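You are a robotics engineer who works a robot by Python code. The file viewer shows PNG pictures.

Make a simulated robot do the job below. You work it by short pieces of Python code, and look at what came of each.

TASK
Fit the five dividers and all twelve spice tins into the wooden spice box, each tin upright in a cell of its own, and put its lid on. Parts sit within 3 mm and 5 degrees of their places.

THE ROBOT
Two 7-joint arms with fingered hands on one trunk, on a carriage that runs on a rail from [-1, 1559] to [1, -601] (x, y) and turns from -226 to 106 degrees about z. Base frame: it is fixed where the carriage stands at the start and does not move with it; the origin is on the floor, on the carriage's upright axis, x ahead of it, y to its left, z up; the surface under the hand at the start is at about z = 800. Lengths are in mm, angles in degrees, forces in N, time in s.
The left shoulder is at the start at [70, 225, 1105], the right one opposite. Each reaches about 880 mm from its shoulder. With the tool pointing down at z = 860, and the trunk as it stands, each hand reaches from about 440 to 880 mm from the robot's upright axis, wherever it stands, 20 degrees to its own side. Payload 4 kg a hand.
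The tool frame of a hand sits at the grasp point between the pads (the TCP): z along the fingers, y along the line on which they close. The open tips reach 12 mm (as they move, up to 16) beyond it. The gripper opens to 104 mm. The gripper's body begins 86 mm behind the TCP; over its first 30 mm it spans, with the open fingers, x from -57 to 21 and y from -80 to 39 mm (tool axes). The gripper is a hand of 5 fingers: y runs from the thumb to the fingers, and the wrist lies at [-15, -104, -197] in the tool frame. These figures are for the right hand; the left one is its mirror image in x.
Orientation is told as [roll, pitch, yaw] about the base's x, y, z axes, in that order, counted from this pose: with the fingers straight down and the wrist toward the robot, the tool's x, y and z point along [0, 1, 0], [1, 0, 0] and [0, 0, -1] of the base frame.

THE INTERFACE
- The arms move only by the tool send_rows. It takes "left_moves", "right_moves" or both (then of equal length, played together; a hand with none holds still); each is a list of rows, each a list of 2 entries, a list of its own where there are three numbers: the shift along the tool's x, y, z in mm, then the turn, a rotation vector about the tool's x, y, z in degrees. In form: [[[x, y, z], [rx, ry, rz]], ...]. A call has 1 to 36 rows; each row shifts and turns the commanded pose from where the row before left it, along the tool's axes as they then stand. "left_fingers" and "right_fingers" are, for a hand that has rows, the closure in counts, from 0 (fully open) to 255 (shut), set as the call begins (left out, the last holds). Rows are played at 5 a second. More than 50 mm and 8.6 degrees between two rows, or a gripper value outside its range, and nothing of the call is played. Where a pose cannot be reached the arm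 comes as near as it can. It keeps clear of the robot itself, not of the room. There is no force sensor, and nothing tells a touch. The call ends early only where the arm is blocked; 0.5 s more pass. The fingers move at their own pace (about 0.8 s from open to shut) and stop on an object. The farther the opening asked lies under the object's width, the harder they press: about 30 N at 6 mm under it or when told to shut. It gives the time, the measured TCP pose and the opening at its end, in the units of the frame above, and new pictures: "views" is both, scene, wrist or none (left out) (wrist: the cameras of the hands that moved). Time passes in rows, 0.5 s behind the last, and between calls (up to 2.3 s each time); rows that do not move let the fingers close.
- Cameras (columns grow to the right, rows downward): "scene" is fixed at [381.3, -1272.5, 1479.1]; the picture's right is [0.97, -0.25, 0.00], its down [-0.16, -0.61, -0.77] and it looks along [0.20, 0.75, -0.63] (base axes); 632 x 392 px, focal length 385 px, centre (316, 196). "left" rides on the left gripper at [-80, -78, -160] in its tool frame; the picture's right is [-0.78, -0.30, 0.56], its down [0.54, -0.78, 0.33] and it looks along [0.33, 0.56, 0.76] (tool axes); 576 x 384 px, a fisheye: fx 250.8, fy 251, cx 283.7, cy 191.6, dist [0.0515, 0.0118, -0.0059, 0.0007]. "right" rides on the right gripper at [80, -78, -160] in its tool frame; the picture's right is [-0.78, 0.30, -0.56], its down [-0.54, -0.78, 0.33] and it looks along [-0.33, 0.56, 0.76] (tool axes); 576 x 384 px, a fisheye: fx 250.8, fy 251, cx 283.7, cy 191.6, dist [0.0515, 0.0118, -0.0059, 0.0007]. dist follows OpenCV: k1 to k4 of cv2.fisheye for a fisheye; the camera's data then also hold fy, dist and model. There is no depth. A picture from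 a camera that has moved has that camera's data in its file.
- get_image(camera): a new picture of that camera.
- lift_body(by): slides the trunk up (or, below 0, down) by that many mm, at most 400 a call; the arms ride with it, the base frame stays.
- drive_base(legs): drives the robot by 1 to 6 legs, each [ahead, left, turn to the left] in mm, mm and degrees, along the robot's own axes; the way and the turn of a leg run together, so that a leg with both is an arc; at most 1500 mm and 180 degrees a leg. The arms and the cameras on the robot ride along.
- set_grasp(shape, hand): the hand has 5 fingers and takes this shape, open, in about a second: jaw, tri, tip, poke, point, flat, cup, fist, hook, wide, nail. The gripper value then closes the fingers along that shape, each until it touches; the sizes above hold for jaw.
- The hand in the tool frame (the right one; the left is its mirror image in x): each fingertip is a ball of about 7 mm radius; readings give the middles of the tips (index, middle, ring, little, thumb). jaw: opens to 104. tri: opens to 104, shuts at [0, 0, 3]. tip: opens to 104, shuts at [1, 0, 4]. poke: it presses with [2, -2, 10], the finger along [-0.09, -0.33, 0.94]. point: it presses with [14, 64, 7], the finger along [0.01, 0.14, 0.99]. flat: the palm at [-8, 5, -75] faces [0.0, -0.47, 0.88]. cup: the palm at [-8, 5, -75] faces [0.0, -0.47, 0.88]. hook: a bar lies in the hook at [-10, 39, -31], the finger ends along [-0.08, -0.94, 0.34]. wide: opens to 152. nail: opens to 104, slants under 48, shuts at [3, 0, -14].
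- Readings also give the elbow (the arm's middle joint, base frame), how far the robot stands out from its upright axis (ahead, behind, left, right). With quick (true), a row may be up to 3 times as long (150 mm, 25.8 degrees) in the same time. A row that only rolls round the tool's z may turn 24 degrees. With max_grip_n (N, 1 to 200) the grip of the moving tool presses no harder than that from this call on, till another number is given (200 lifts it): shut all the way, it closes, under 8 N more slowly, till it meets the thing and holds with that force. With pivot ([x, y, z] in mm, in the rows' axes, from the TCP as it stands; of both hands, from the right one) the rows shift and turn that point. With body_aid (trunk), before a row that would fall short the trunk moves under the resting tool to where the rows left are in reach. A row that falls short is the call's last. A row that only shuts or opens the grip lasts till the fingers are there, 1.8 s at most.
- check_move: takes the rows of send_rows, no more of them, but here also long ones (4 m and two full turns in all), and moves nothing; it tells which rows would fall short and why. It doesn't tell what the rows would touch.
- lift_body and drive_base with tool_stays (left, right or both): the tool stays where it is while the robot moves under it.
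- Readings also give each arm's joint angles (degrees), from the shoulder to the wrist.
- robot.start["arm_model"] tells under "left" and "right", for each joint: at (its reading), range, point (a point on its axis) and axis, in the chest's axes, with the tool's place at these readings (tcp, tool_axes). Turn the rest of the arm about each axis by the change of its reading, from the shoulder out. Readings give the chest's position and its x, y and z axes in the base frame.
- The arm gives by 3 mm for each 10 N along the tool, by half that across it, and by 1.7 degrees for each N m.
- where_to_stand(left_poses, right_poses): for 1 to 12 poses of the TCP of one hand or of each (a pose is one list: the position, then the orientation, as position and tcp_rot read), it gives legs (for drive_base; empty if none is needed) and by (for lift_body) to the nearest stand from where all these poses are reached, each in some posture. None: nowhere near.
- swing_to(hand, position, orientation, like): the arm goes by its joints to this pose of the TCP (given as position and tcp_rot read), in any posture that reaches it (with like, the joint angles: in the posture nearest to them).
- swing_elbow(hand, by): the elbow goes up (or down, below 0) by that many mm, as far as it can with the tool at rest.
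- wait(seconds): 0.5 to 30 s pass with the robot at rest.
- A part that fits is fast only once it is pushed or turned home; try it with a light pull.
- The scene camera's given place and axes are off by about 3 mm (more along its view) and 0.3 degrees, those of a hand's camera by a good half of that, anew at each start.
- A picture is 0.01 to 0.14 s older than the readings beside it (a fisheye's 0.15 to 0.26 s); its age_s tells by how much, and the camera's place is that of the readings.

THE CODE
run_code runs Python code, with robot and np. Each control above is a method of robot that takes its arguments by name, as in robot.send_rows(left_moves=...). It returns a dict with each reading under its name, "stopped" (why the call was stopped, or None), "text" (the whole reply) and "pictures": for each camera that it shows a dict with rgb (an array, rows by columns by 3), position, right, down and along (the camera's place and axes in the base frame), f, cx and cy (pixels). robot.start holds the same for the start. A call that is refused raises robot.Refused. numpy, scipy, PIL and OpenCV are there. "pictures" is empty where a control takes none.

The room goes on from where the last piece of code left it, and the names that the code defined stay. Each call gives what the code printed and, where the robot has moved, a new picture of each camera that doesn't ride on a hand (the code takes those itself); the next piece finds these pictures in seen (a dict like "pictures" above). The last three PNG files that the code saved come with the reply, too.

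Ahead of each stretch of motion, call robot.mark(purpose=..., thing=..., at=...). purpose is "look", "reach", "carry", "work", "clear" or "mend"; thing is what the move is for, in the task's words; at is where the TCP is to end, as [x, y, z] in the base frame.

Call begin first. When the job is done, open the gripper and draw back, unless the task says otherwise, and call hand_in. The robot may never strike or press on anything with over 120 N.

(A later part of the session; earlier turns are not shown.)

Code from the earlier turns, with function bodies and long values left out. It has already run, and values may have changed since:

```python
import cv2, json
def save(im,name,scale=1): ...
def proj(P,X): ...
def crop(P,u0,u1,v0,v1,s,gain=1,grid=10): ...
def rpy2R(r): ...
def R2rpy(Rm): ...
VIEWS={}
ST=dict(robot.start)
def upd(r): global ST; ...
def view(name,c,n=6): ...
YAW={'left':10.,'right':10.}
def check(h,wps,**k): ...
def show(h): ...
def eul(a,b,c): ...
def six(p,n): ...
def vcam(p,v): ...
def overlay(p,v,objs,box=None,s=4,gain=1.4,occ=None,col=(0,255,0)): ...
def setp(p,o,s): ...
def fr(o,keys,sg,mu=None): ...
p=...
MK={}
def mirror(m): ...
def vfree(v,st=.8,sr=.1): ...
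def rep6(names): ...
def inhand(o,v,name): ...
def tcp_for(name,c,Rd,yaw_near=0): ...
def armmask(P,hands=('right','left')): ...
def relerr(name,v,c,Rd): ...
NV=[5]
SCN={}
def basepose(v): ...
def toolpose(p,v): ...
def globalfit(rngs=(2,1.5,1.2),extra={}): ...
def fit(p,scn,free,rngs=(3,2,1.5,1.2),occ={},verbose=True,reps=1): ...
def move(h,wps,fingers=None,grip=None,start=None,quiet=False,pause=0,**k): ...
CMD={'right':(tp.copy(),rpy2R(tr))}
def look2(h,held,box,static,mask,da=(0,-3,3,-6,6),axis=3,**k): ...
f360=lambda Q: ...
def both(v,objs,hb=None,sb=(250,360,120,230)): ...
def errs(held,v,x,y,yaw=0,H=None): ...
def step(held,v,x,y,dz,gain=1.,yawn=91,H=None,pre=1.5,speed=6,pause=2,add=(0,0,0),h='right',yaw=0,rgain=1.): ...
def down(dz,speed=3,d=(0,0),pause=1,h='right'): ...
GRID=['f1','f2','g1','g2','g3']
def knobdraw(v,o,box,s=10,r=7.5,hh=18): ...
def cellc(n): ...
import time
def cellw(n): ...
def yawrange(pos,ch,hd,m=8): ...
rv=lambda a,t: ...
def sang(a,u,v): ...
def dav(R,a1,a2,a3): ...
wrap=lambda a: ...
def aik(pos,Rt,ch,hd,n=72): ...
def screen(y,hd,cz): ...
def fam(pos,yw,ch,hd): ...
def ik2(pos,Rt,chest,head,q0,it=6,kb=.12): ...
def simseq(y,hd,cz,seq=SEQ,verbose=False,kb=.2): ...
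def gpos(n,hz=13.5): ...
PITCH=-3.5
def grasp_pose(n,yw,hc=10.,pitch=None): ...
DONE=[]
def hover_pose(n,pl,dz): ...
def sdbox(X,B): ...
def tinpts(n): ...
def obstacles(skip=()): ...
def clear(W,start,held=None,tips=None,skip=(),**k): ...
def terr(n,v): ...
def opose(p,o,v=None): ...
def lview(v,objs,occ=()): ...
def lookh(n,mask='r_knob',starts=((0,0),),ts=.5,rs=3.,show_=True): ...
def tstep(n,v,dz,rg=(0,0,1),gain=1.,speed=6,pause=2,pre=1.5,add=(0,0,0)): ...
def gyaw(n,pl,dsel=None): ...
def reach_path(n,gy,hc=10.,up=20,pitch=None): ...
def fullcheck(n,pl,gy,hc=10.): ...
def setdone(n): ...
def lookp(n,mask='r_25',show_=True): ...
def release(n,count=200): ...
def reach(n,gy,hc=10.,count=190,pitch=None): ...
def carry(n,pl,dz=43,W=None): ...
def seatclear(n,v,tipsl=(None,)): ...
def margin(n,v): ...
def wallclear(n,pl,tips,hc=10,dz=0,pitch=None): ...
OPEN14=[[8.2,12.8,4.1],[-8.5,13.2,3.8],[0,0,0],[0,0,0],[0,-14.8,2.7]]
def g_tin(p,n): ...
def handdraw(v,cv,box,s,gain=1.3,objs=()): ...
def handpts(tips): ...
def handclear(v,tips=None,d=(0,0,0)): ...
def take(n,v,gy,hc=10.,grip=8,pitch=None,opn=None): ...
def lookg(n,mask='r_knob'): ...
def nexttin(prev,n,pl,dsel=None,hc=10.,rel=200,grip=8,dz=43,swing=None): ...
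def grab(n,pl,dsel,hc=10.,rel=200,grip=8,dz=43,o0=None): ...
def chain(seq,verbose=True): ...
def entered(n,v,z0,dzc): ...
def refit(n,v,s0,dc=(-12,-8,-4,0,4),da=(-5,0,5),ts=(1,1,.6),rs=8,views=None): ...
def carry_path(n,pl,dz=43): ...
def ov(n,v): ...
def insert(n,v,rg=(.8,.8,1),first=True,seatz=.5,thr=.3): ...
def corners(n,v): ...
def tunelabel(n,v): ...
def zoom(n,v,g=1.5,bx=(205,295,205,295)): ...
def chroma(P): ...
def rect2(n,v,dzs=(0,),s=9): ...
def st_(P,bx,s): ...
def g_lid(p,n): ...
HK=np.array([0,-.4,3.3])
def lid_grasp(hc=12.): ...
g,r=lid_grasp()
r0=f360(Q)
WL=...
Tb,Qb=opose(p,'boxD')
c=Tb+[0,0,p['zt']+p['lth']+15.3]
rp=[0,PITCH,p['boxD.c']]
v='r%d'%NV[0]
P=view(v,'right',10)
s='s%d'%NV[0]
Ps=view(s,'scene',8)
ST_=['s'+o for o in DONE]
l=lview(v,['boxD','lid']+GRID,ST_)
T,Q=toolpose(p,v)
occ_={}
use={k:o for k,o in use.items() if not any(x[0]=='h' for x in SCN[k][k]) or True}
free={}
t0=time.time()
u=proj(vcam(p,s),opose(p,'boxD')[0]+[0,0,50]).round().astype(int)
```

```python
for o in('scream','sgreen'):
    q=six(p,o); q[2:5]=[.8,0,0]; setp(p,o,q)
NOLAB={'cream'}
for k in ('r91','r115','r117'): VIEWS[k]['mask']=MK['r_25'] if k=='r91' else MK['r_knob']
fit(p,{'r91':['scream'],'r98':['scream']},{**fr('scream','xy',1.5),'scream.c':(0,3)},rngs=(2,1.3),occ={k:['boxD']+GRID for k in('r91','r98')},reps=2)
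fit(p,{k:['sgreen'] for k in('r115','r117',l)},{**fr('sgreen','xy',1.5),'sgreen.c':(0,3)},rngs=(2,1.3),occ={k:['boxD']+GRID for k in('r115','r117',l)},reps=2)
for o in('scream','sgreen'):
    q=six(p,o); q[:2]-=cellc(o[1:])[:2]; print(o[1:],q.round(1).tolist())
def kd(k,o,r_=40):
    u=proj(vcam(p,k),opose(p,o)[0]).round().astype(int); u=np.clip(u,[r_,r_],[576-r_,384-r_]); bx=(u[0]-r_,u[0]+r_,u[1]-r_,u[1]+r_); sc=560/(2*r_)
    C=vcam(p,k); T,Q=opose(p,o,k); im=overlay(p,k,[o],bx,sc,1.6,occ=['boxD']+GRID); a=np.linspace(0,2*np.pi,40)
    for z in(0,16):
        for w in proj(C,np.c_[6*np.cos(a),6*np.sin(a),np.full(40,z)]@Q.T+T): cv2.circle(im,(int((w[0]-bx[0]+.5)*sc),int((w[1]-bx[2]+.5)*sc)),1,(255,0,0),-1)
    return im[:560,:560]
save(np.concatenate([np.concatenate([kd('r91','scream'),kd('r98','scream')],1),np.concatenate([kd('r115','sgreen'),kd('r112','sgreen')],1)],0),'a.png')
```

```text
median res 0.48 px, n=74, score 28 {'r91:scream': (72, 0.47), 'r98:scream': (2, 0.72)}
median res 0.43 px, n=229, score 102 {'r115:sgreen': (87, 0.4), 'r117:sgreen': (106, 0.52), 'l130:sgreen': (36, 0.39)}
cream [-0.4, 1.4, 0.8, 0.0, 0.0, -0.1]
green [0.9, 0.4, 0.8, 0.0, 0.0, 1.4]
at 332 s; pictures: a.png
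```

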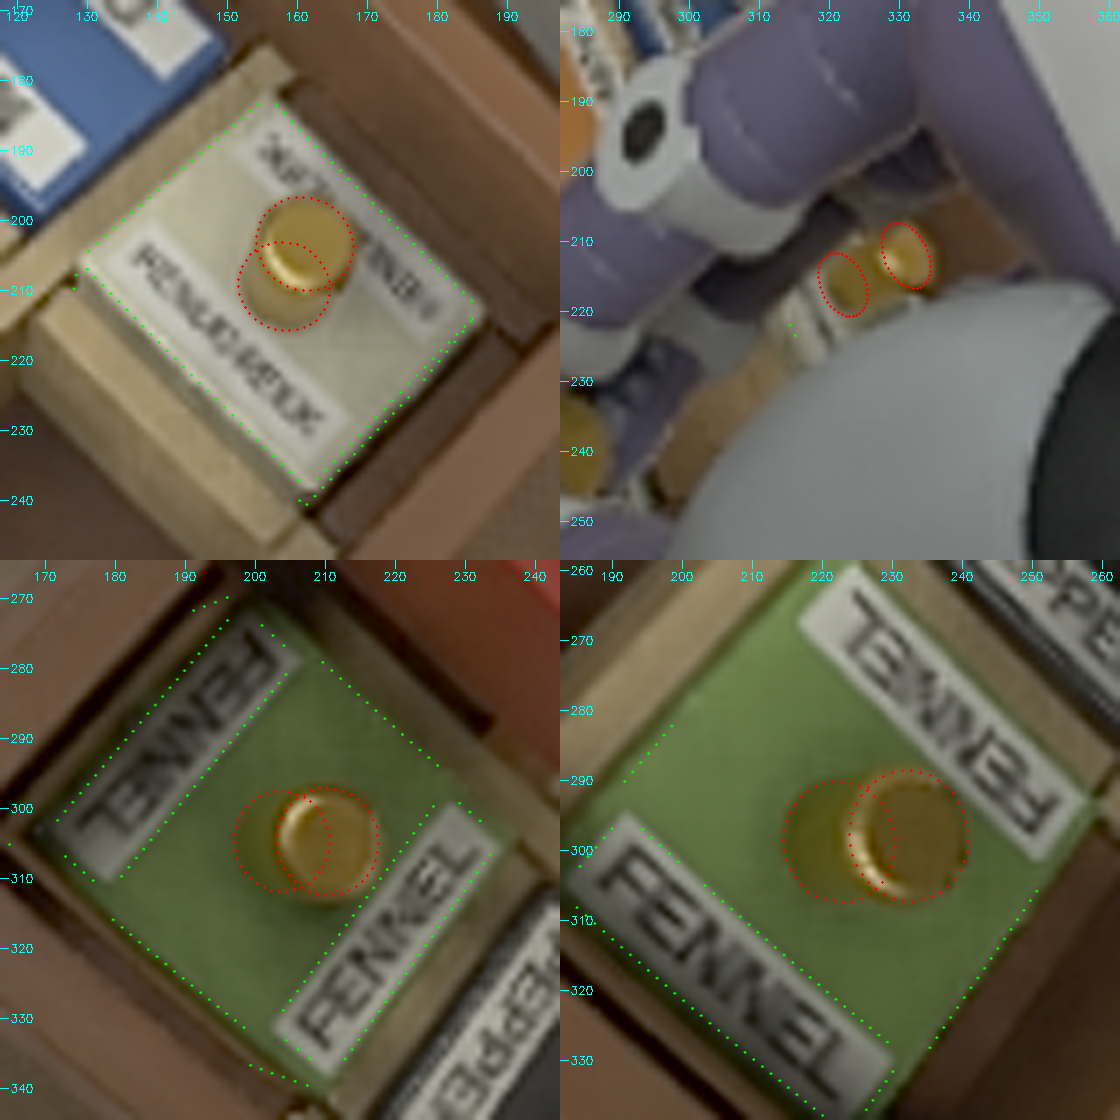

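```python
g,r=lid_grasp(); T,Q=toolpose(p,v); r0=f360(Q); r=r0.copy(); g=opose(p,'lid')[0]+[0,0,12]-rpy2R(r)@HK
move('right',[(np.r_[g[:2],T[2]-3],r,2),(g,r,10)],start=(T,Q),blend=0,fingers=175); CMD['right']=(g,rpy2R(r)); print(ST['right_fingertips'])
upd(robot.send_rows(right_moves=[[[0,0,0],[0,0,0]]]*4,right_fingers=255,max_grip_n=14,views='none')); show('right'); print(ST['right_fingertips'])
NV[0]+=1; v='r%d'%NV[0]; P=view(v,'right',10); P['mask']=MK['r_15']|MK['r_25']; s='s%d'%NV[0]; Ps=view(s,'scene',8); Ps['with']=v; Ps['mask']=armmask(Ps); l=lview(v,['boxD']+GRID,ST_)
fit(p,{v:['boxD','lid'],s:['lid'],l:['lid']},{**vfree(v,1.5,.2),**fr('lid','xy',1),'lid.c':(None,.7),'lid.z':(0,.3),'lid.a':(0,.3),'lid.b':(0,.3)},rngs=(3,2,1.2),reps=2,occ={k:['boxD'] for k in(v,s,l)}); rep6([v,'lid']); inhand('lid',v,'hlid')
save(overlay(p,v,['lid','boxD'],(0,420,20,384),2.6,1.5),'a.png')
```

```text
t 332.8 right [787.4, -409.2, 829.4] [0.1, -4.1, -6.4] open 31.8 q [50.6, 16.8, -51.3, 43.0, 9.2, -55.4, 66.4] chest [0.7, -486.8, 1299.8]
[[9.3, 23.3, 4.0], [-9.3, 24.4, 4.2], [-25.1, -7.0, -54.6], [-36.3, -8.0, -61.3], [-0.1, -23.8, 3.4]]
t 334.7 right [788.1, -409.9, 828.7] [0.0, -4.1, -6.4] open 12.3 q [50.7, 16.8, -51.3, 43.0, 9.2, -55.3, 66.3] chest [1.1, -486.9, 1299.8]
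[[7.5, 13.0, 3.5], [-9.0, 12.5, 4.7], [-24.3, -6.5, -62.5], [-35.9, -6.8, -69.0], [-0.4, -15.1, 2.6]]
median res 0.19 px, n=950, score 590 {'r131:boxD': (16, 0.09), 'r131:lid': (599, 0.18), 's131:lid': (171, 0.25), 'l131:lid': (164, 0.27)}
r131 [0.51, 0.48, -0.46, 0.03, -0.05, -0.19] 0
lid [788.49, -408.9, 0.16, -0.03, -0.11, -6.45] 0
hlid [-1.64, 0.01, -15.83, -0.06, 4.03, 0.15] 0
at 335 s; pictures: scene, a.png
```

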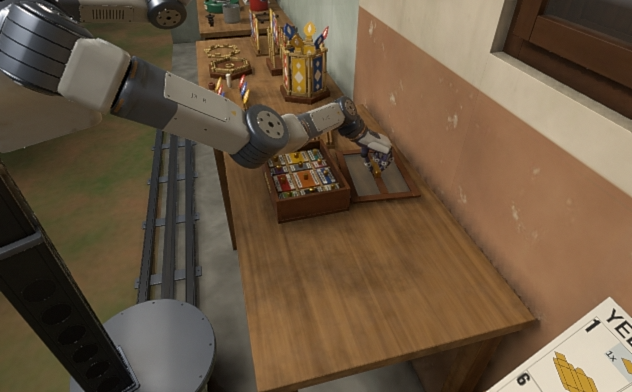

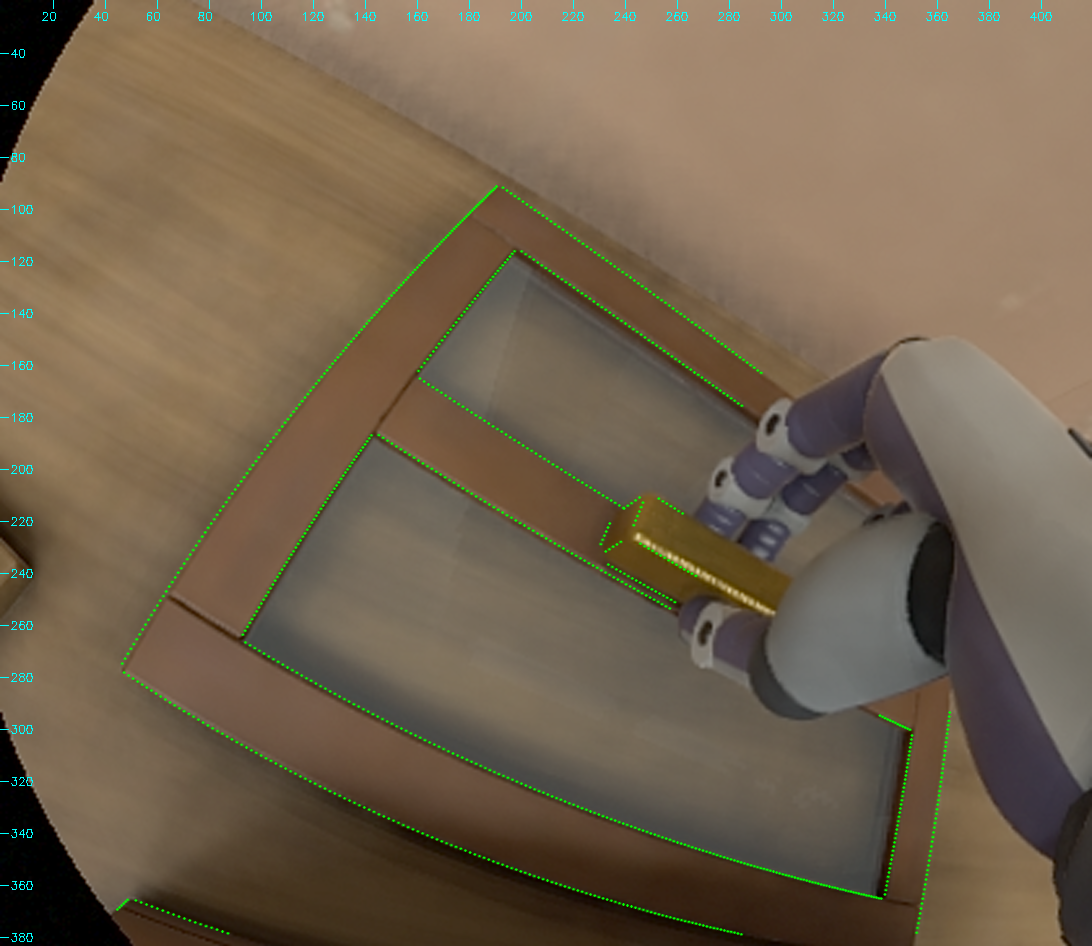

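```python
def lidseat(dz=0):
    Tb,Qb=opose(p,'boxD'); return Tb+Qb@[0,0,p['zt']+p['lth']+dz],Qb
def lerr(v):
    c,Rd=lidseat(); a,b=relerr('hlid',v,c,Rd); print('LID ERR pos',a.round(2).tolist(),'rot',b.round(2).tolist()); return a,b
def lookl(boxfit=True,rngs=(4,3,2,1.2),starts=((0,0),),hs=(1.5,2)):
    s0=six(p,'hlid'); NV[0]+=1; v='r%d'%NV[0]; P=view(v,'right',12); P['mask']=MK['r_15']|MK['r_25']; s='s%d'%NV[0]; Ps=view(s,'scene',10); Ps['with']=v; Ps['mask']=armmask(Ps); basepose(v)
    best=None; free={**{'hlid.'+k:(s0[i],hs[0]) for i,k in enumerate('xyz')},**{'hlid.'+k:(s0[3+i],hs[1]) for i,k in enumerate('abc')}}
    for ax_,d in starts:
        q=s0.copy(); q[ax_]+=d; setp(p,'hlid',q); fit(p,{v:['hlid']},free,rngs=rngs,reps=3,verbose=False)
        if best is None or fit.score>best[0]: best=(fit.score,six(p,'hlid'))
    setp(p,'hlid',best[1]); print('score %.0f'%best[0],end=' '); rep6(['hlid']); return v
c,Rd=lidseat(); robot.mark(purpose='carry',thing='lid of the spice box',at=tcp_for('hlid',c,Rd,0)[0].round(1).tolist())
down(-20,6,pause=2); print(ST['right_fingertips'])
v=lookl(starts=((0,0),(3,2),(3,-2),(4,2),(4,-2))); print(opose(p,'hlid',v)[0],R2rpy(toolpose(p,v)[1])); lerr(v)
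save(overlay(p,v,['hlid'],(0,420,20,384),2.2,1.5),'a.png')
```

```text
t 336.7 right [788.1, -409.3, 849.6] [0.1, -4.1, -6.4] open 11.6 q [51.3, 18.8, -52.3, 47.5, 11.0, -58.7, 66.4] chest [2.3, -487.0, 1299.9]
[[7.7, 12.4, 4.0], [-8.6, 11.5, 4.6], [-25.6, -5.4, -65.2], [-36.9, -4.3, -71.0], [-0.4, -15.1, 2.6]]
score 437 hlid [-2.16, 0.19, -16.5, 0.69, 3.75, -1.75] 0
[ 786.8 -409.   832.6] [ 0.  -4.  -6.5]
LID ERR pos [222.17, 4.64, -49.99] rot [0.86, -0.29, -9.51]
at 337 s; pictures: scene, a.png
```

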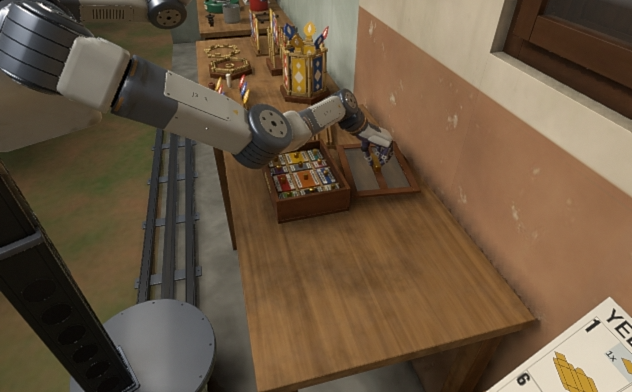

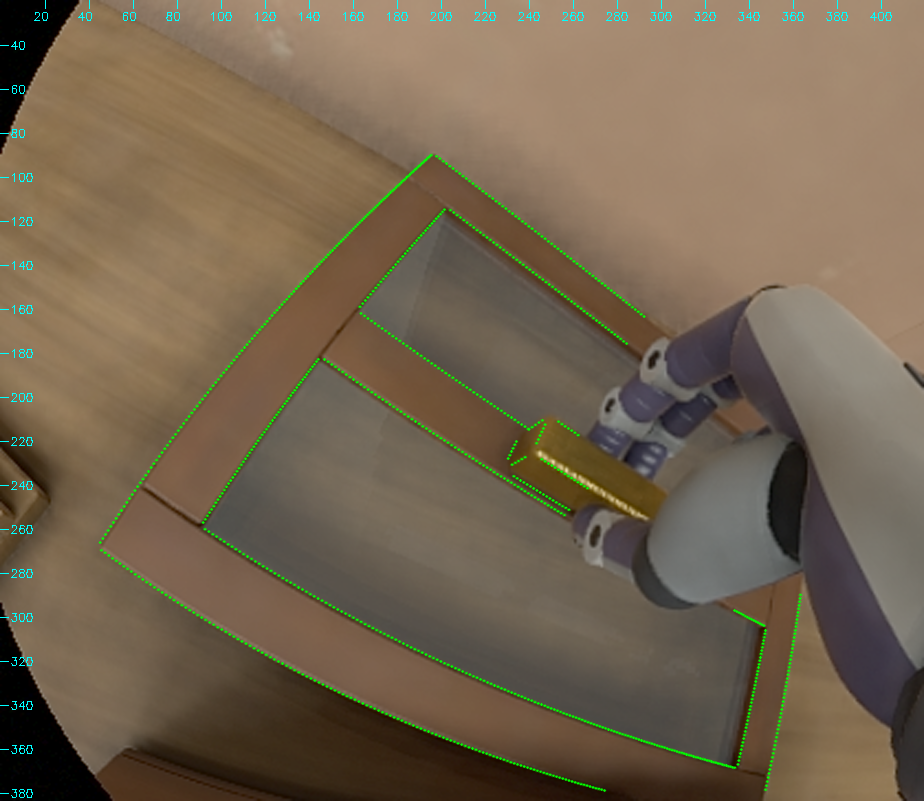

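```python
c,Rd=lidseat(14); tp,tr=tcp_for('hlid',c,Rd,0); T,Q=toolpose(p,v); r0=f360(Q); print(tp,tr)
W=[(np.r_[T[:2],915],r0+(tr-r0)*.6,16),(np.r_[T[:2]+[-30,-1],930],r0+(tr-r0)*.8,18),(np.r_[tp[:2]+[15,0],930],tr,24),(tp,tr,10)]
r=check('right',W+[(tp-[0,0,18],tr,6)],start=(T,Q),blend=14,acc=8)
if 'every row' in r['text']:
    move('right',W,start=(T,Q),blend=14,acc=8,pause=2); CMD['right']=(tp,rpy2R(tr)); print(ST['right_fingertips'])
    v=lookl(starts=((0,0),(5,2),(5,-2),(5,-4),(3,2),(3,-2),(4,2),(4,-2))); lerr(v); s='s'+v[1:]; l=lview(v,['boxD'],['hlid'])
    save(overlay(p,v,['hlid','boxD'],(0,420,20,384),2.6,1.6),'a.png')
    save(np.concatenate([overlay(p,s,['hlid','boxD'],(250,360,120,230),6,1.5),overlay(p,l,['hlid','boxD'],(395,560,180,345),4,1.5)],1),'b.png')
```

```text
[ 565.9 -418.5  913.2] [-0.8 -3.7  3.1]
20 rows: every row is in reach
right fingertips at the last pose, as now bent (base frame): [[578.0, -411.0, 892.0], [579.0, -428.0, 892.0], [558.0, -444.0, 960.0], [559.0, -456.0, 966.0], [551.0, -420.0, 891.0]]
t 340.6 right [564.0, -418.9, 914.4] [-1.1, -3.6, 2.9] open 11.2 q [33.9, 36.0, -55.4, 110.0, 8.1, -91.0, 76.2] chest [2.3, -485.8, 1300.4]
[[9.4, 12.1, 3.8], [-8.7, 11.3, 4.9], [-24.8, -4.0, -65.8], [-36.9, -4.3, -71.0], [-1.4, -15.2, 3.0]]
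score 458 hlid [-2.21, -0.58, -16.85, 1.48, 3.88, 0.34] 0
LID ERR pos [-0.98, -1.26, 14.79] rot [0.46, 0.34, 1.86]
at 341 s; pictures: scene, a.png, b.png
```

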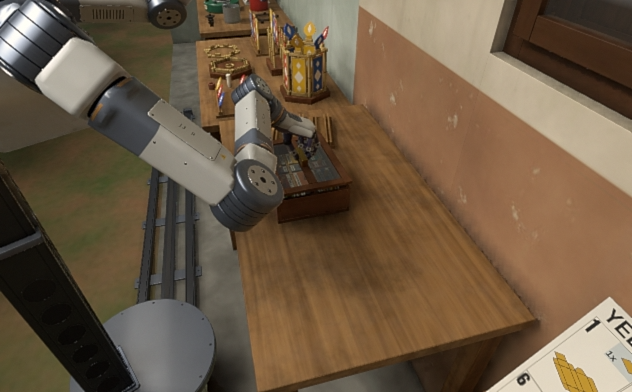

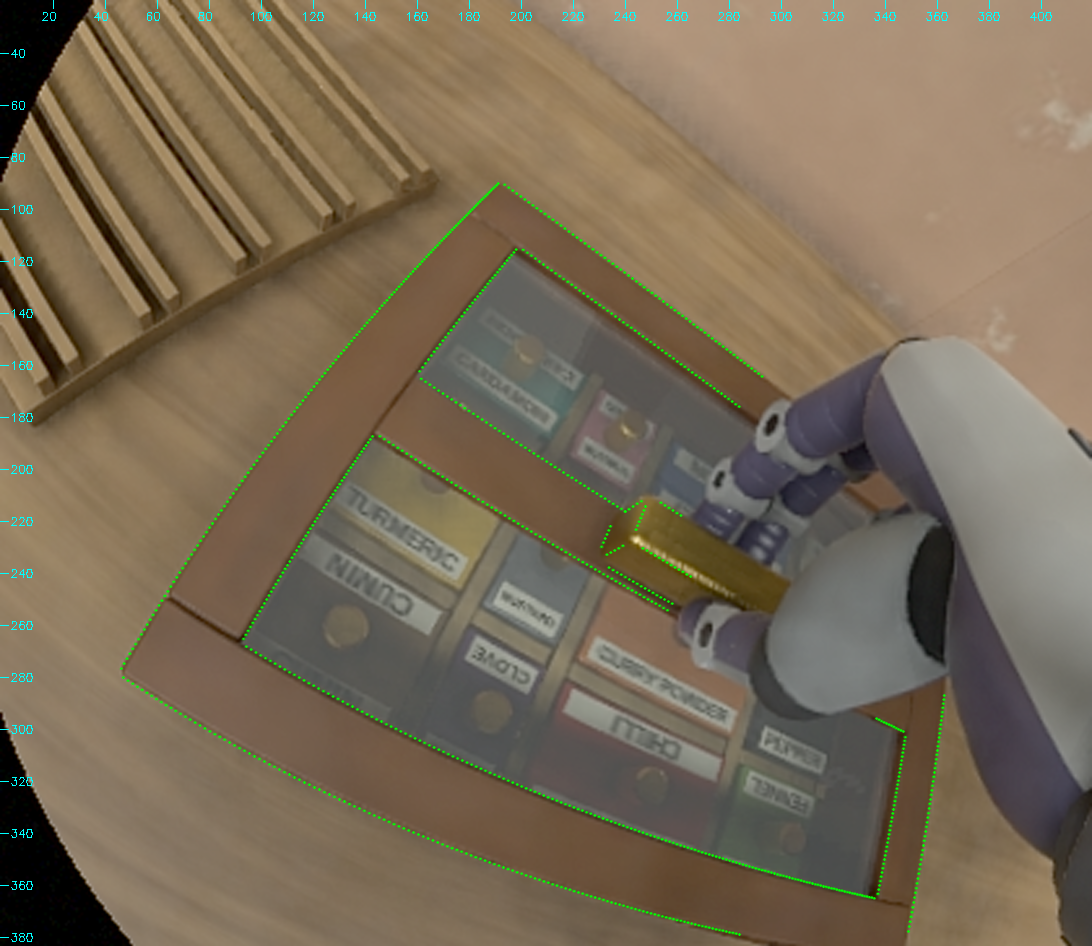

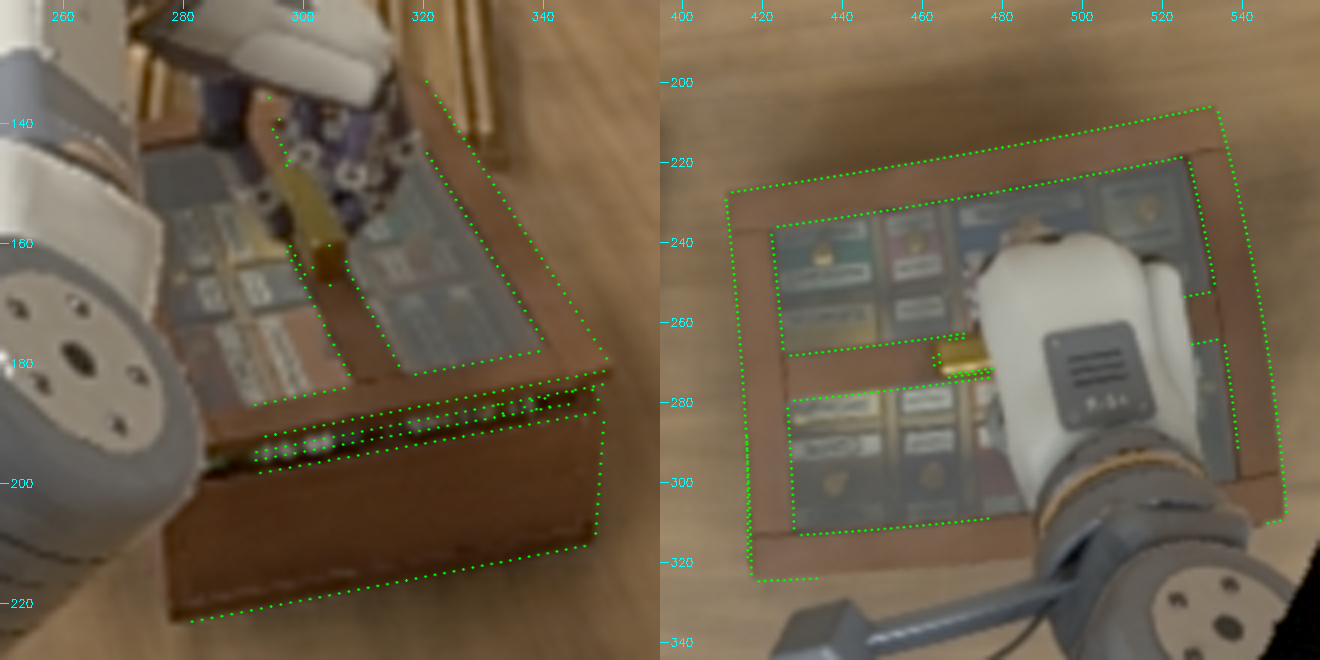

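```python
g_lid_h=g_lid
def g_lid(p,n):
    E,B=g_lid_h(p,n); a,b,f,m,t=p['la'],p['lb'],p['lf'],p['lm'],p['lth']; k=9.5
    Bs=[[-a,-b,-t,-a+f,b,0],[a-f,-b,-t,a,b,0],[-a,-b,-t,a,-b+f,0],[-a,b-f,-t,a,b,0],[-m,-b,-t,m,b,0],
        [-a+k,-b+k,-12,-a+f-.5,b-k,-1],[a-f+.5,-b+k,-12,a-k,b-k,-1],[-a+k,-b+k,-12,a-k,-b+f-.5,-1],[-a+k,b-f+.5,-12,a-k,b-k,-1],B[1].tolist()]
    return E,np.array(Bs)
IN=[o for o in ST_ if o!='scream']+GRID
def lidfix(v,l=None,show_=True):
    s='s'+v[1:]; l='l'+v[1:]
    if l not in VIEWS: P=view(l,'left',10); P['with']=v; P['mask']=mirror(MK['r_open'])|armmask(P,('right',)); basepose(l)
    oc=['hlid','boxD']+ST_
    fit(p,{v:IN+['rack']},vfree(v,1.5,.15),rngs=(3,2,1.3),reps=3,occ={v:oc}); rep6([v]); lerr(v)
    setp(p,l,six(p,'l131')); fit(p,{l:IN+['rack']},vfree(l,2,.25),rngs=(2,1.5,1.2),reps=3,occ={l:oc}); rep6([l])
    h0=six(p,'hlid')
    for vs in([l],[s],[l,s]):
        setp(p,'hlid',h0); fit(p,{k:['hlid'] for k in vs},{**fr('hlid','xy',2),'hlid.z':(None,.4 if len(vs)<2 else 1.5),**fr('hlid','ab',.3),'hlid.c':(None,1)},rngs=(1.8,1.2),reps=2,occ={k:['boxD'] for k in vs},verbose=False); print(vs,end=' '); lerr(v)
    setp(p,'hlid',h0)
    if show_: save(overlay(p,v,IN+['rack','hlid'],(0,400,20,384),2.8,1.5,occ=['boxD']),'a.png')
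lidfix(v)
```

```text
median res 0.32 px, n=879, score 383 
r133 [1.19, 0.49, -0.06, -0.02, -0.08, 0.14] 0
LID ERR pos [0.25, -0.8, 14.72] rot [0.44, 0.26, 2.0]
median res 0.36 px, n=432, score 106 
l133 [0.31, -0.17, -0.79, -0.01, -0.01, 0.1] 0
['l133'] LID ERR pos [0.01, -0.27, 14.75] rot [0.25, 0.36, 1.97]
['s133'] LID ERR pos [-0.56, 0.35, 14.7] rot [0.38, 0.23, 1.72]
['l133', 's133'] LID ERR pos [-0.42, -0.28, 15.15] rot [0.33, 0.33, 1.93]
at 341 s; pictures: a.png
```

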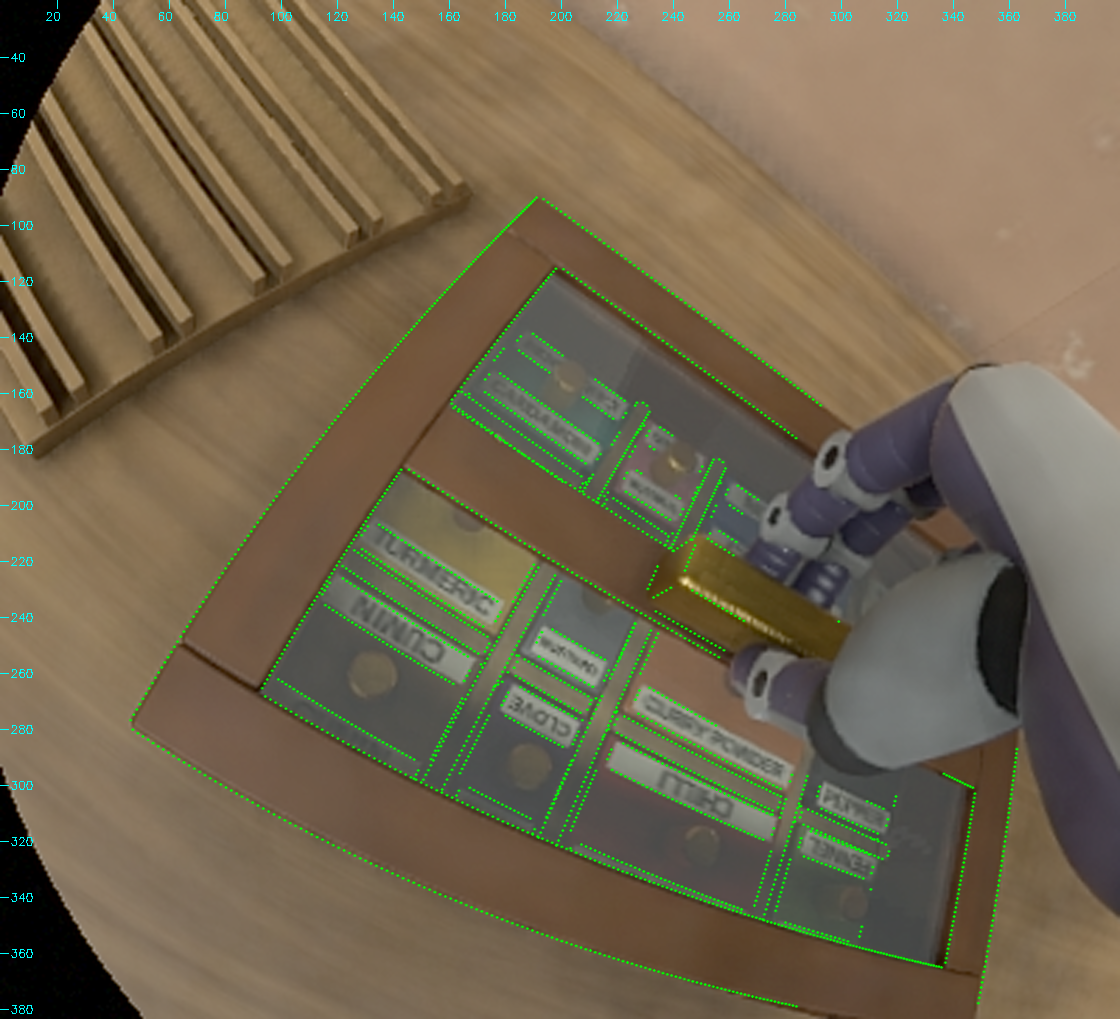

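```python
def lstep(v,dz,rg=(1,1,1),gain=1.,add=(0,0,0),speed=3,pre=None):
    T,Q=toolpose(p,v); c,Rd=lidseat(dz); r0=f360(Q); tp,tr=tcp_for('hlid',c,Rd,r0[2]); rr=r0+np.array(rg)*(tr-r0); off=eul(*rr)@six(p,'hlid')[:3]
    g=T.copy(); g[:2]+=gain*(c-off-T)[:2]; g[2]=(c-off)[2]; g+=np.array(add); YAW['right']=r0[2]
    W=[(g,rr,speed)] if pre is None else [(np.r_[g[:2],T[2]-pre],rr,2),(g,rr,speed)]
    move('right',W,start=(T,Q),blend=0,pause=2); CMD['right']=(g,rpy2R(rr)); print(ST['right_fingertips'])
lstep(v,8.5,add=(.1,-.3,0))
v=lookl(starts=((0,0),(5,1.5),(5,-1.5))); lidfix(v,show_=False); s='s'+v[1:]
save(np.concatenate([crop(VIEWS[s],280,360,160,220,9,1.7),overlay(p,s,['hlid','boxD'],(280,360,160,220),9,1.7)],1),'a.png')
```

```text
t 341.9 right [566.7, -417.8, 908.7] [-1.1, -3.6, 1.2] open 11.2 q [33.5, 35.1, -55.5, 109.1, 7.0, -91.6, 77.5] chest [2.2, -485.8, 1300.4]
[[9.4, 12.1, 3.8], [-8.7, 11.3, 4.9], [-24.8, -4.0, -65.8], [-36.9, -4.3, -71.0], [-1.4, -15.2, 3.0]]
score 465 hlid [-2.2, -0.56, -16.92, 1.48, 3.88, 0.38] 0
median res 0.36 px, n=876, score 345 
r134 [-0.83, -0.56, 0.06, 0.08, -0.07, 0.14] 0
LID ERR pos [-0.05, -0.28, 8.7] rot [0.45, 0.28, 0.37]
median res 0.38 px, n=416, score 96 
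l134 [0.55, -0.32, -0.9, 0.02, 0.01, -0.04] 0
['l134'] LID ERR pos [-0.98, 0.22, 8.71] rot [0.33, 0.3, 0.2]
['s134'] LID ERR pos [-0.74, 0.93, 8.68] rot [0.42, 0.24, -0.15]
['l134', 's134'] LID ERR pos [-1.21, 0.01, 9.4] rot [0.39, 0.28, 0.04]
at 342 s; pictures: scene, a.png
```

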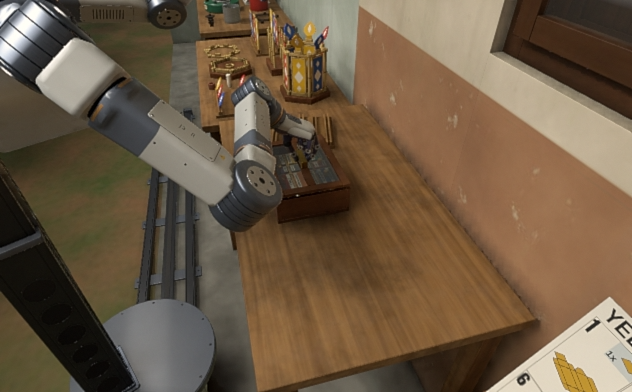

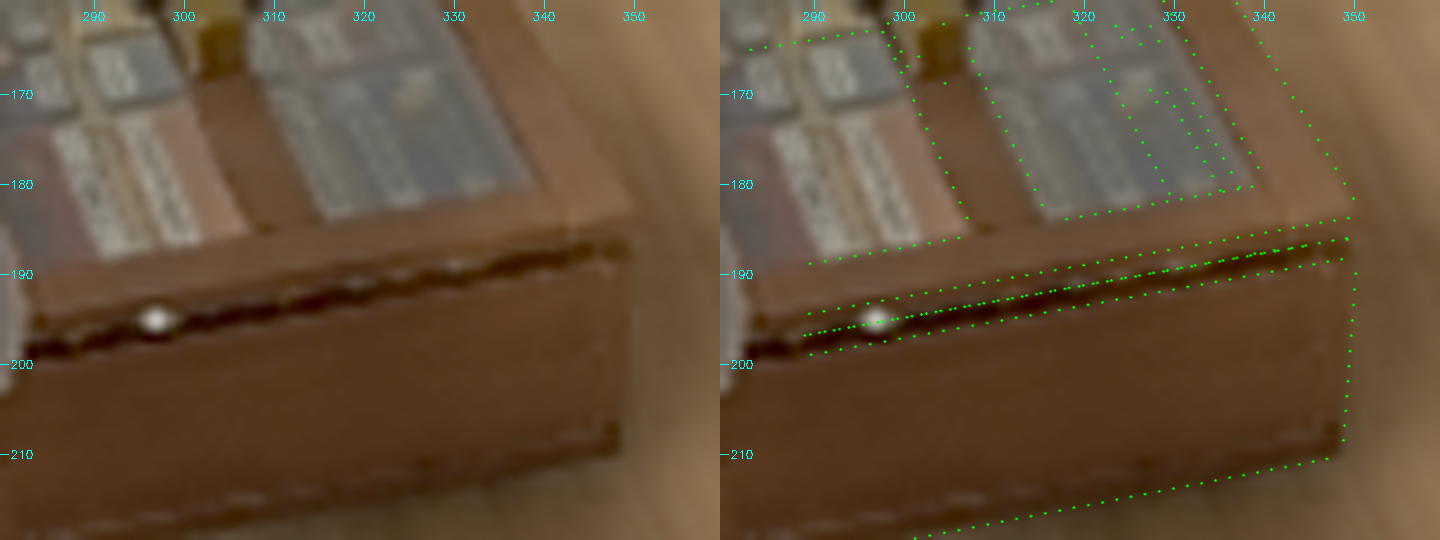

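```python
down(8.9,3,d=(.35,0),pause=2); print(ST['right_fingertips'])
v=lookl(starts=((0,0),(3,1.5),(3,-1.5),(4,1.5),(4,-1.5))); lidfix(v,show_=False); s='s'+v[1:]
save(np.concatenate([crop(VIEWS[s],280,360,160,220,9,1.7),overlay(p,s,['hlid','boxD'],(280,360,160,220),9,1.7)],1),'a.png')
```

```text
t 343.0 right [566.2, -417.3, 900.3] [-1.0, -3.6, 1.3] open 11.1 q [33.0, 34.9, -55.7, 108.1, 6.4, -90.5, 77.7] chest [0.3, -486.2, 1298.3]
[[9.4, 12.1, 3.8], [-8.7, 11.3, 4.9], [-24.8, -4.0, -65.8], [-36.9, -4.3, -71.0], [-1.4, -15.2, 3.0]]
score 446 hlid [-2.37, -0.72, -16.36, 1.72, 4.08, 0.15] 0
median res 0.35 px, n=916, score 363 
r135 [-0.41, -0.09, 1.03, -0.03, -0.13, 0.08] 0
LID ERR pos [0.36, -0.38, 2.38] rot [0.64, 0.33, 0.13]
median res 0.37 px, n=428, score 101 
l135 [-0.07, -0.47, -0.73, -0.01, 0.09, -0.04] 0
['l135'] LID ERR pos [-0.78, -0.16, 2.3] rot [0.59, 0.33, -0.08]
['s135'] LID ERR pos [-0.25, 0.85, 2.35] rot [0.59, 0.3, -0.05]
['l135', 's135'] LID ERR pos [-0.77, -0.07, 2.91] rot [0.52, 0.32, -0.11]
at 343 s; pictures: scene, a.png
```

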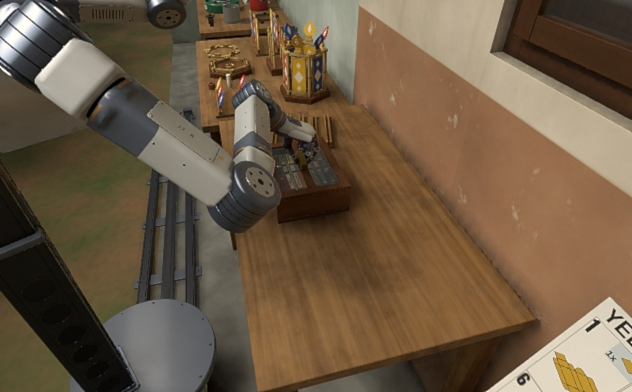

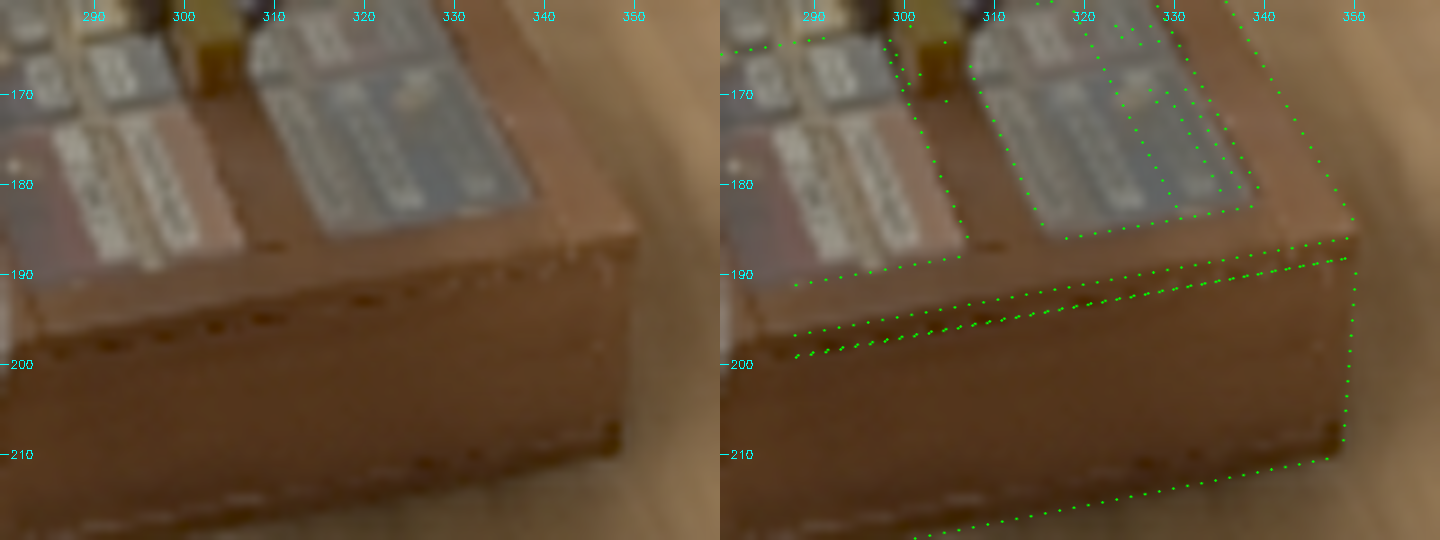

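```python
T,Q=CMD['right']; r0=f360(Q); g=T+[1.1,-.1,-.5]; rr=r0+[0,0,-.3]
robot.mark(purpose='work',thing='lid of the spice box (ease it into the rim)',at=(g-[0,0,1]).round(1).tolist())
move('right',[(g,rr,1),(g-[0,0,1],rr,1)],start=(T,Q),blend=0,pause=2); CMD['right']=(g-[0,0,1],rpy2R(rr)); print(ST['right_fingertips'])
v=lookl(starts=((0,0),(3,-1),(4,-.5))); lidfix(v,show_=False); s='s'+v[1:]
save(np.concatenate([crop(VIEWS[s],280,360,160,220,9,1.7),overlay(p,s,['hlid','boxD'],(280,360,160,220),9,1.7)],1),'a.png')
```

```text
t 344.1 right [566.4, -417.4, 900.0] [-1.1, -4.2, 0.8] open 11.2 q [32.9, 34.7, -55.8, 107.9, 5.6, -90.7, 78.1] chest [-1.7, -487.3, 1298.6]
[[9.4, 12.1, 3.8], [-8.6, 10.9, 3.9], [-24.8, -4.0, -65.8], [-36.9, -4.3, -71.0], [-0.8, -15.6, 3.0]]
score 442 hlid [-2.84, -0.77, -15.95, 1.94, 4.59, 0.6] 0
median res 0.36 px, n=923, score 361 
r136 [0.45, -0.15, 0.49, -0.09, -0.05, 0.12] 0
LID ERR pos [0.33, -0.42, 2.37] rot [0.7, 0.38, 0.11]
median res 0.37 px, n=424, score 98 
l136 [0.15, -0.35, -0.14, -0.03, 0.03, -0.1] 0
['l136'] LID ERR pos [-0.55, 0.24, 2.24] rot [0.65, 0.53, 0.06]
['s136'] LID ERR pos [-0.2, 0.85, 2.34] rot [0.65, 0.34, -0.08]
['l136', 's136'] LID ERR pos [-0.72, 0.05, 2.92] rot [0.56, 0.35, -0.04]
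at 344 s; pictures: scene, a.png
```

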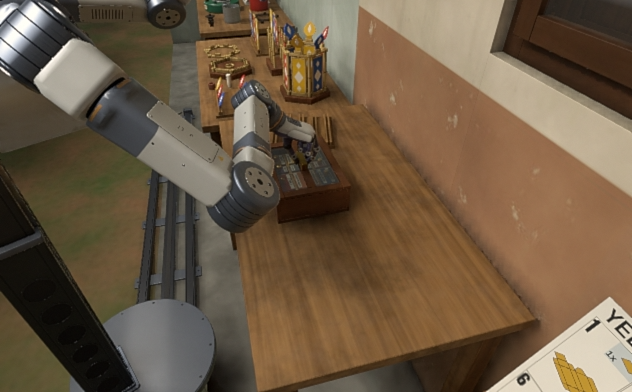

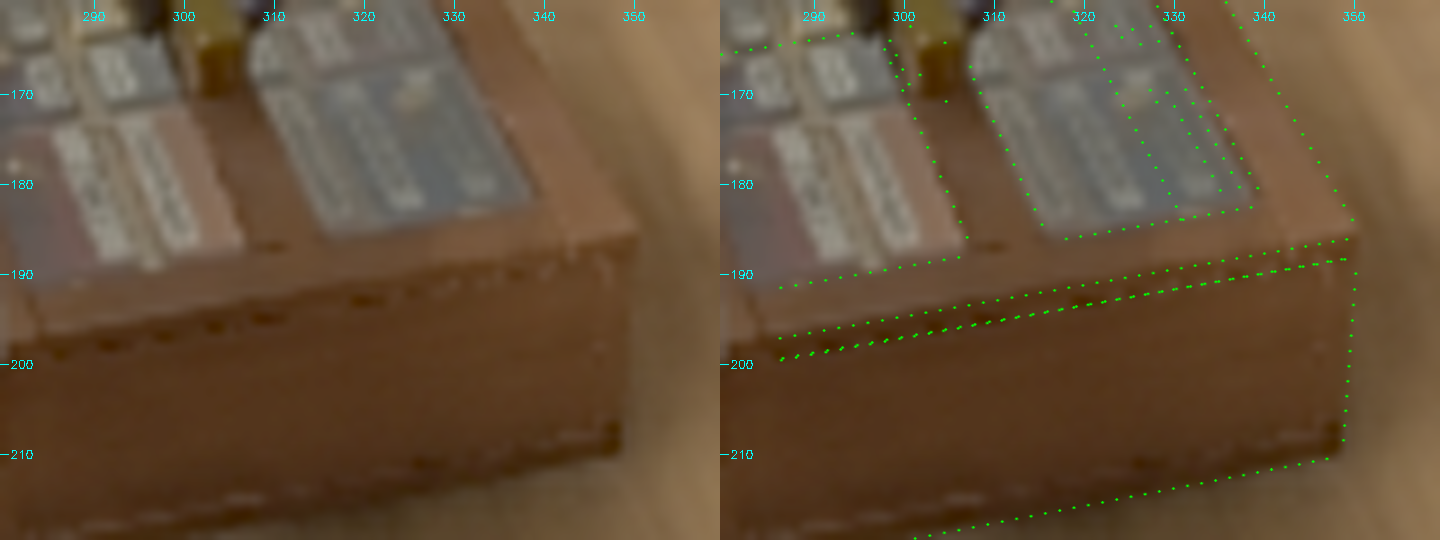

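```python
T,Q=CMD['right']; r0=f360(Q); g1=T+[0,0,3.4]; g2=g1+[1.,-1.8,0]; g3=g2+[0,0,-4.2]
move('right',[(g1,r0,2),(g2,r0,1),(g3,r0,1.5)],start=(T,Q),blend=0,pause=2); CMD['right']=(g3,Q); print(ST['right_fingertips'])
v=lookl(starts=((0,0),(3,-1),(4,-.5))); lidfix(v,show_=False); s='s'+v[1:]
save(np.concatenate([crop(VIEWS[s],280,360,160,220,9,1.7),overlay(p,s,['hlid','boxD'],(280,360,160,220),9,1.7)],1),'a.png')
```

```text
t 346.0 right [566.7, -417.8, 900.1] [-1.1, -3.9, 1.0] open 10.9 q [32.8, 34.9, -55.6, 107.9, 5.9, -90.4, 77.8] chest [-2.0, -486.9, 1298.6]
[[9.4, 12.1, 3.8], [-10.0, 11.6, 4.5], [-24.8, -4.0, -65.8], [-36.9, -4.3, -71.0], [0.1, -16.1, 3.1]]
score 441 hlid [-2.97, -0.55, -16.09, 1.8, 4.46, 0.38] 0
median res 0.33 px, n=920, score 368 
r137 [-0.11, -0.1, 0.85, -0.03, -0.12, 0.09] 0
LID ERR pos [0.46, -0.63, 2.28] rot [0.63, 0.41, 0.1]
median res 0.37 px, n=427, score 97 
l137 [0.17, -0.25, 0.15, -0.03, 0.12, -0.03] 0
['l137'] LID ERR pos [-0.74, -0.33, 2.23] rot [0.59, 0.36, 0.02]
['s137'] LID ERR pos [-0.07, 0.7, 2.25] rot [0.56, 0.39, -0.05]
['l137', 's137'] LID ERR pos [-0.71, -0.23, 2.88] rot [0.51, 0.37, 0.04]
at 346 s; pictures: scene, a.png
```

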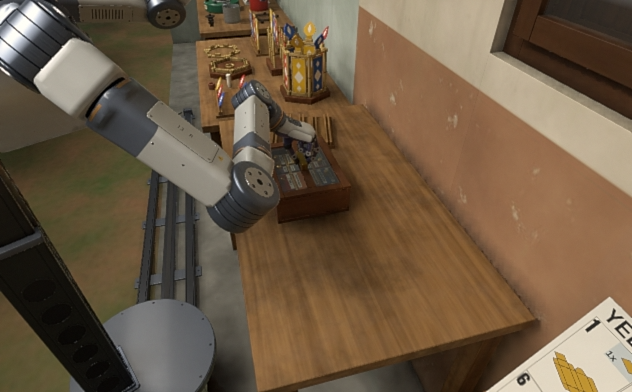

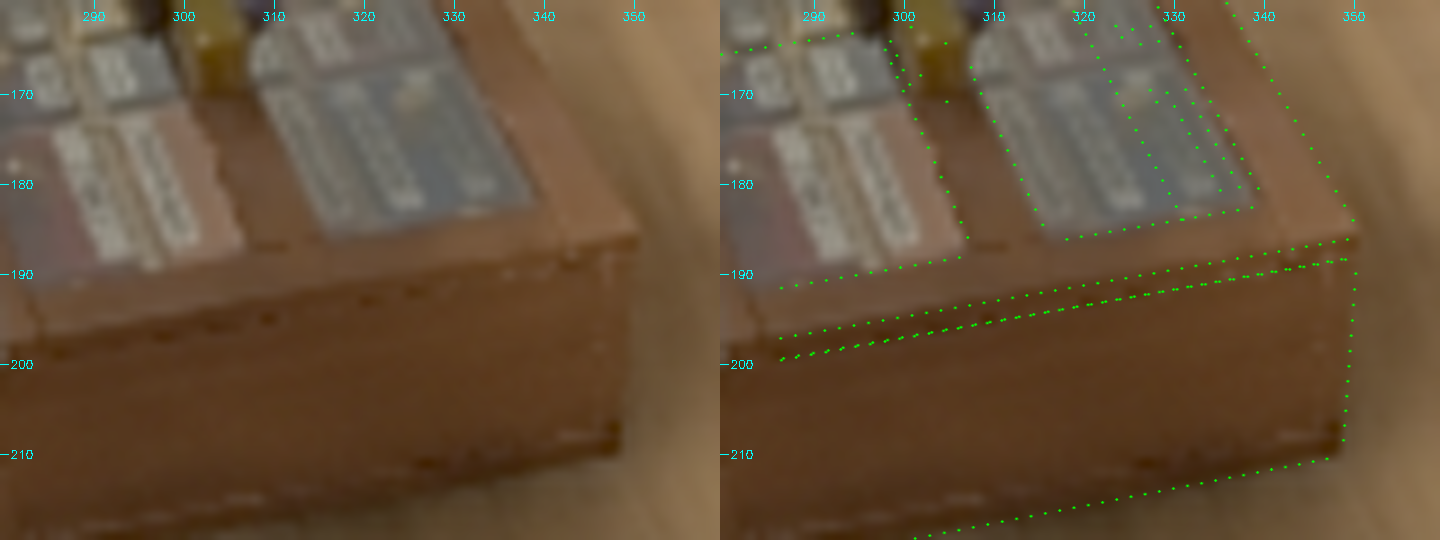

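```python
T,Q=CMD['right']; r0=f360(Q); rr=r0+[-.5,-.3,0]; g1=T+[-1.0,1.2,-1]; g2=g1+[0,0,-3.8]
robot.mark(purpose='work',thing='lid of the spice box (press it home)',at=(toolpose(p,v)[0]-[0,0,2.3]).round(1).tolist())
move('right',[(g1,rr,1.5),(g2,rr,1.5)],start=(T,Q),blend=0,pause=2,fingers=255,grip=24); CMD['right']=(g2,rpy2R(rr)); print(ST['right_fingertips'],g2)
v=lookl(starts=((0,0),(3,-1),(4,-.5))); lidfix(v,show_=False); s='s'+v[1:]
save(np.concatenate([crop(VIEWS[s],280,360,160,220,9,1.7),overlay(p,s,['hlid','boxD'],(280,360,160,220),9,1.7)],1),'a.png')
```

```text
t 347.5 right [567.0, -418.0, 898.6] [-1.8, -4.3, 1.0] open 10.2 q [33.0, 34.4, -55.9, 107.4, 5.4, -90.8, 77.6] chest [-1.8, -486.8, 1299.6]
[[10.9, 11.0, 4.5], [-10.2, 11.0, 3.8], [-24.8, -4.0, -65.8], [-36.9, -4.3, -71.0], [-1.1, -14.9, 1.6]] [ 567.4 -418.6  892.1]
score 446 hlid [-2.89, -0.86, -15.17, 2.41, 4.7, 0.46] 0
median res 0.34 px, n=919, score 369 
r138 [-0.51, 0.11, 1.47, -0.03, -0.1, 0.11] 0
LID ERR pos [0.33, -0.59, 2.38] rot [0.61, 0.37, 0.1]
median res 0.37 px, n=427, score 99 
l138 [-0.44, -0.79, -0.88, -0.03, 0.18, 0.09] 0
['l138'] LID ERR pos [-0.17, -0.14, 2.36] rot [0.52, 0.35, 0.18]
['s138'] LID ERR pos [-0.04, 0.48, 2.35] rot [0.53, 0.35, -0.07]
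['l138', 's138'] LID ERR pos [-0.31, -0.04, 2.58] rot [0.44, 0.36, 0.12]
at 348 s; pictures: scene, a.png
```

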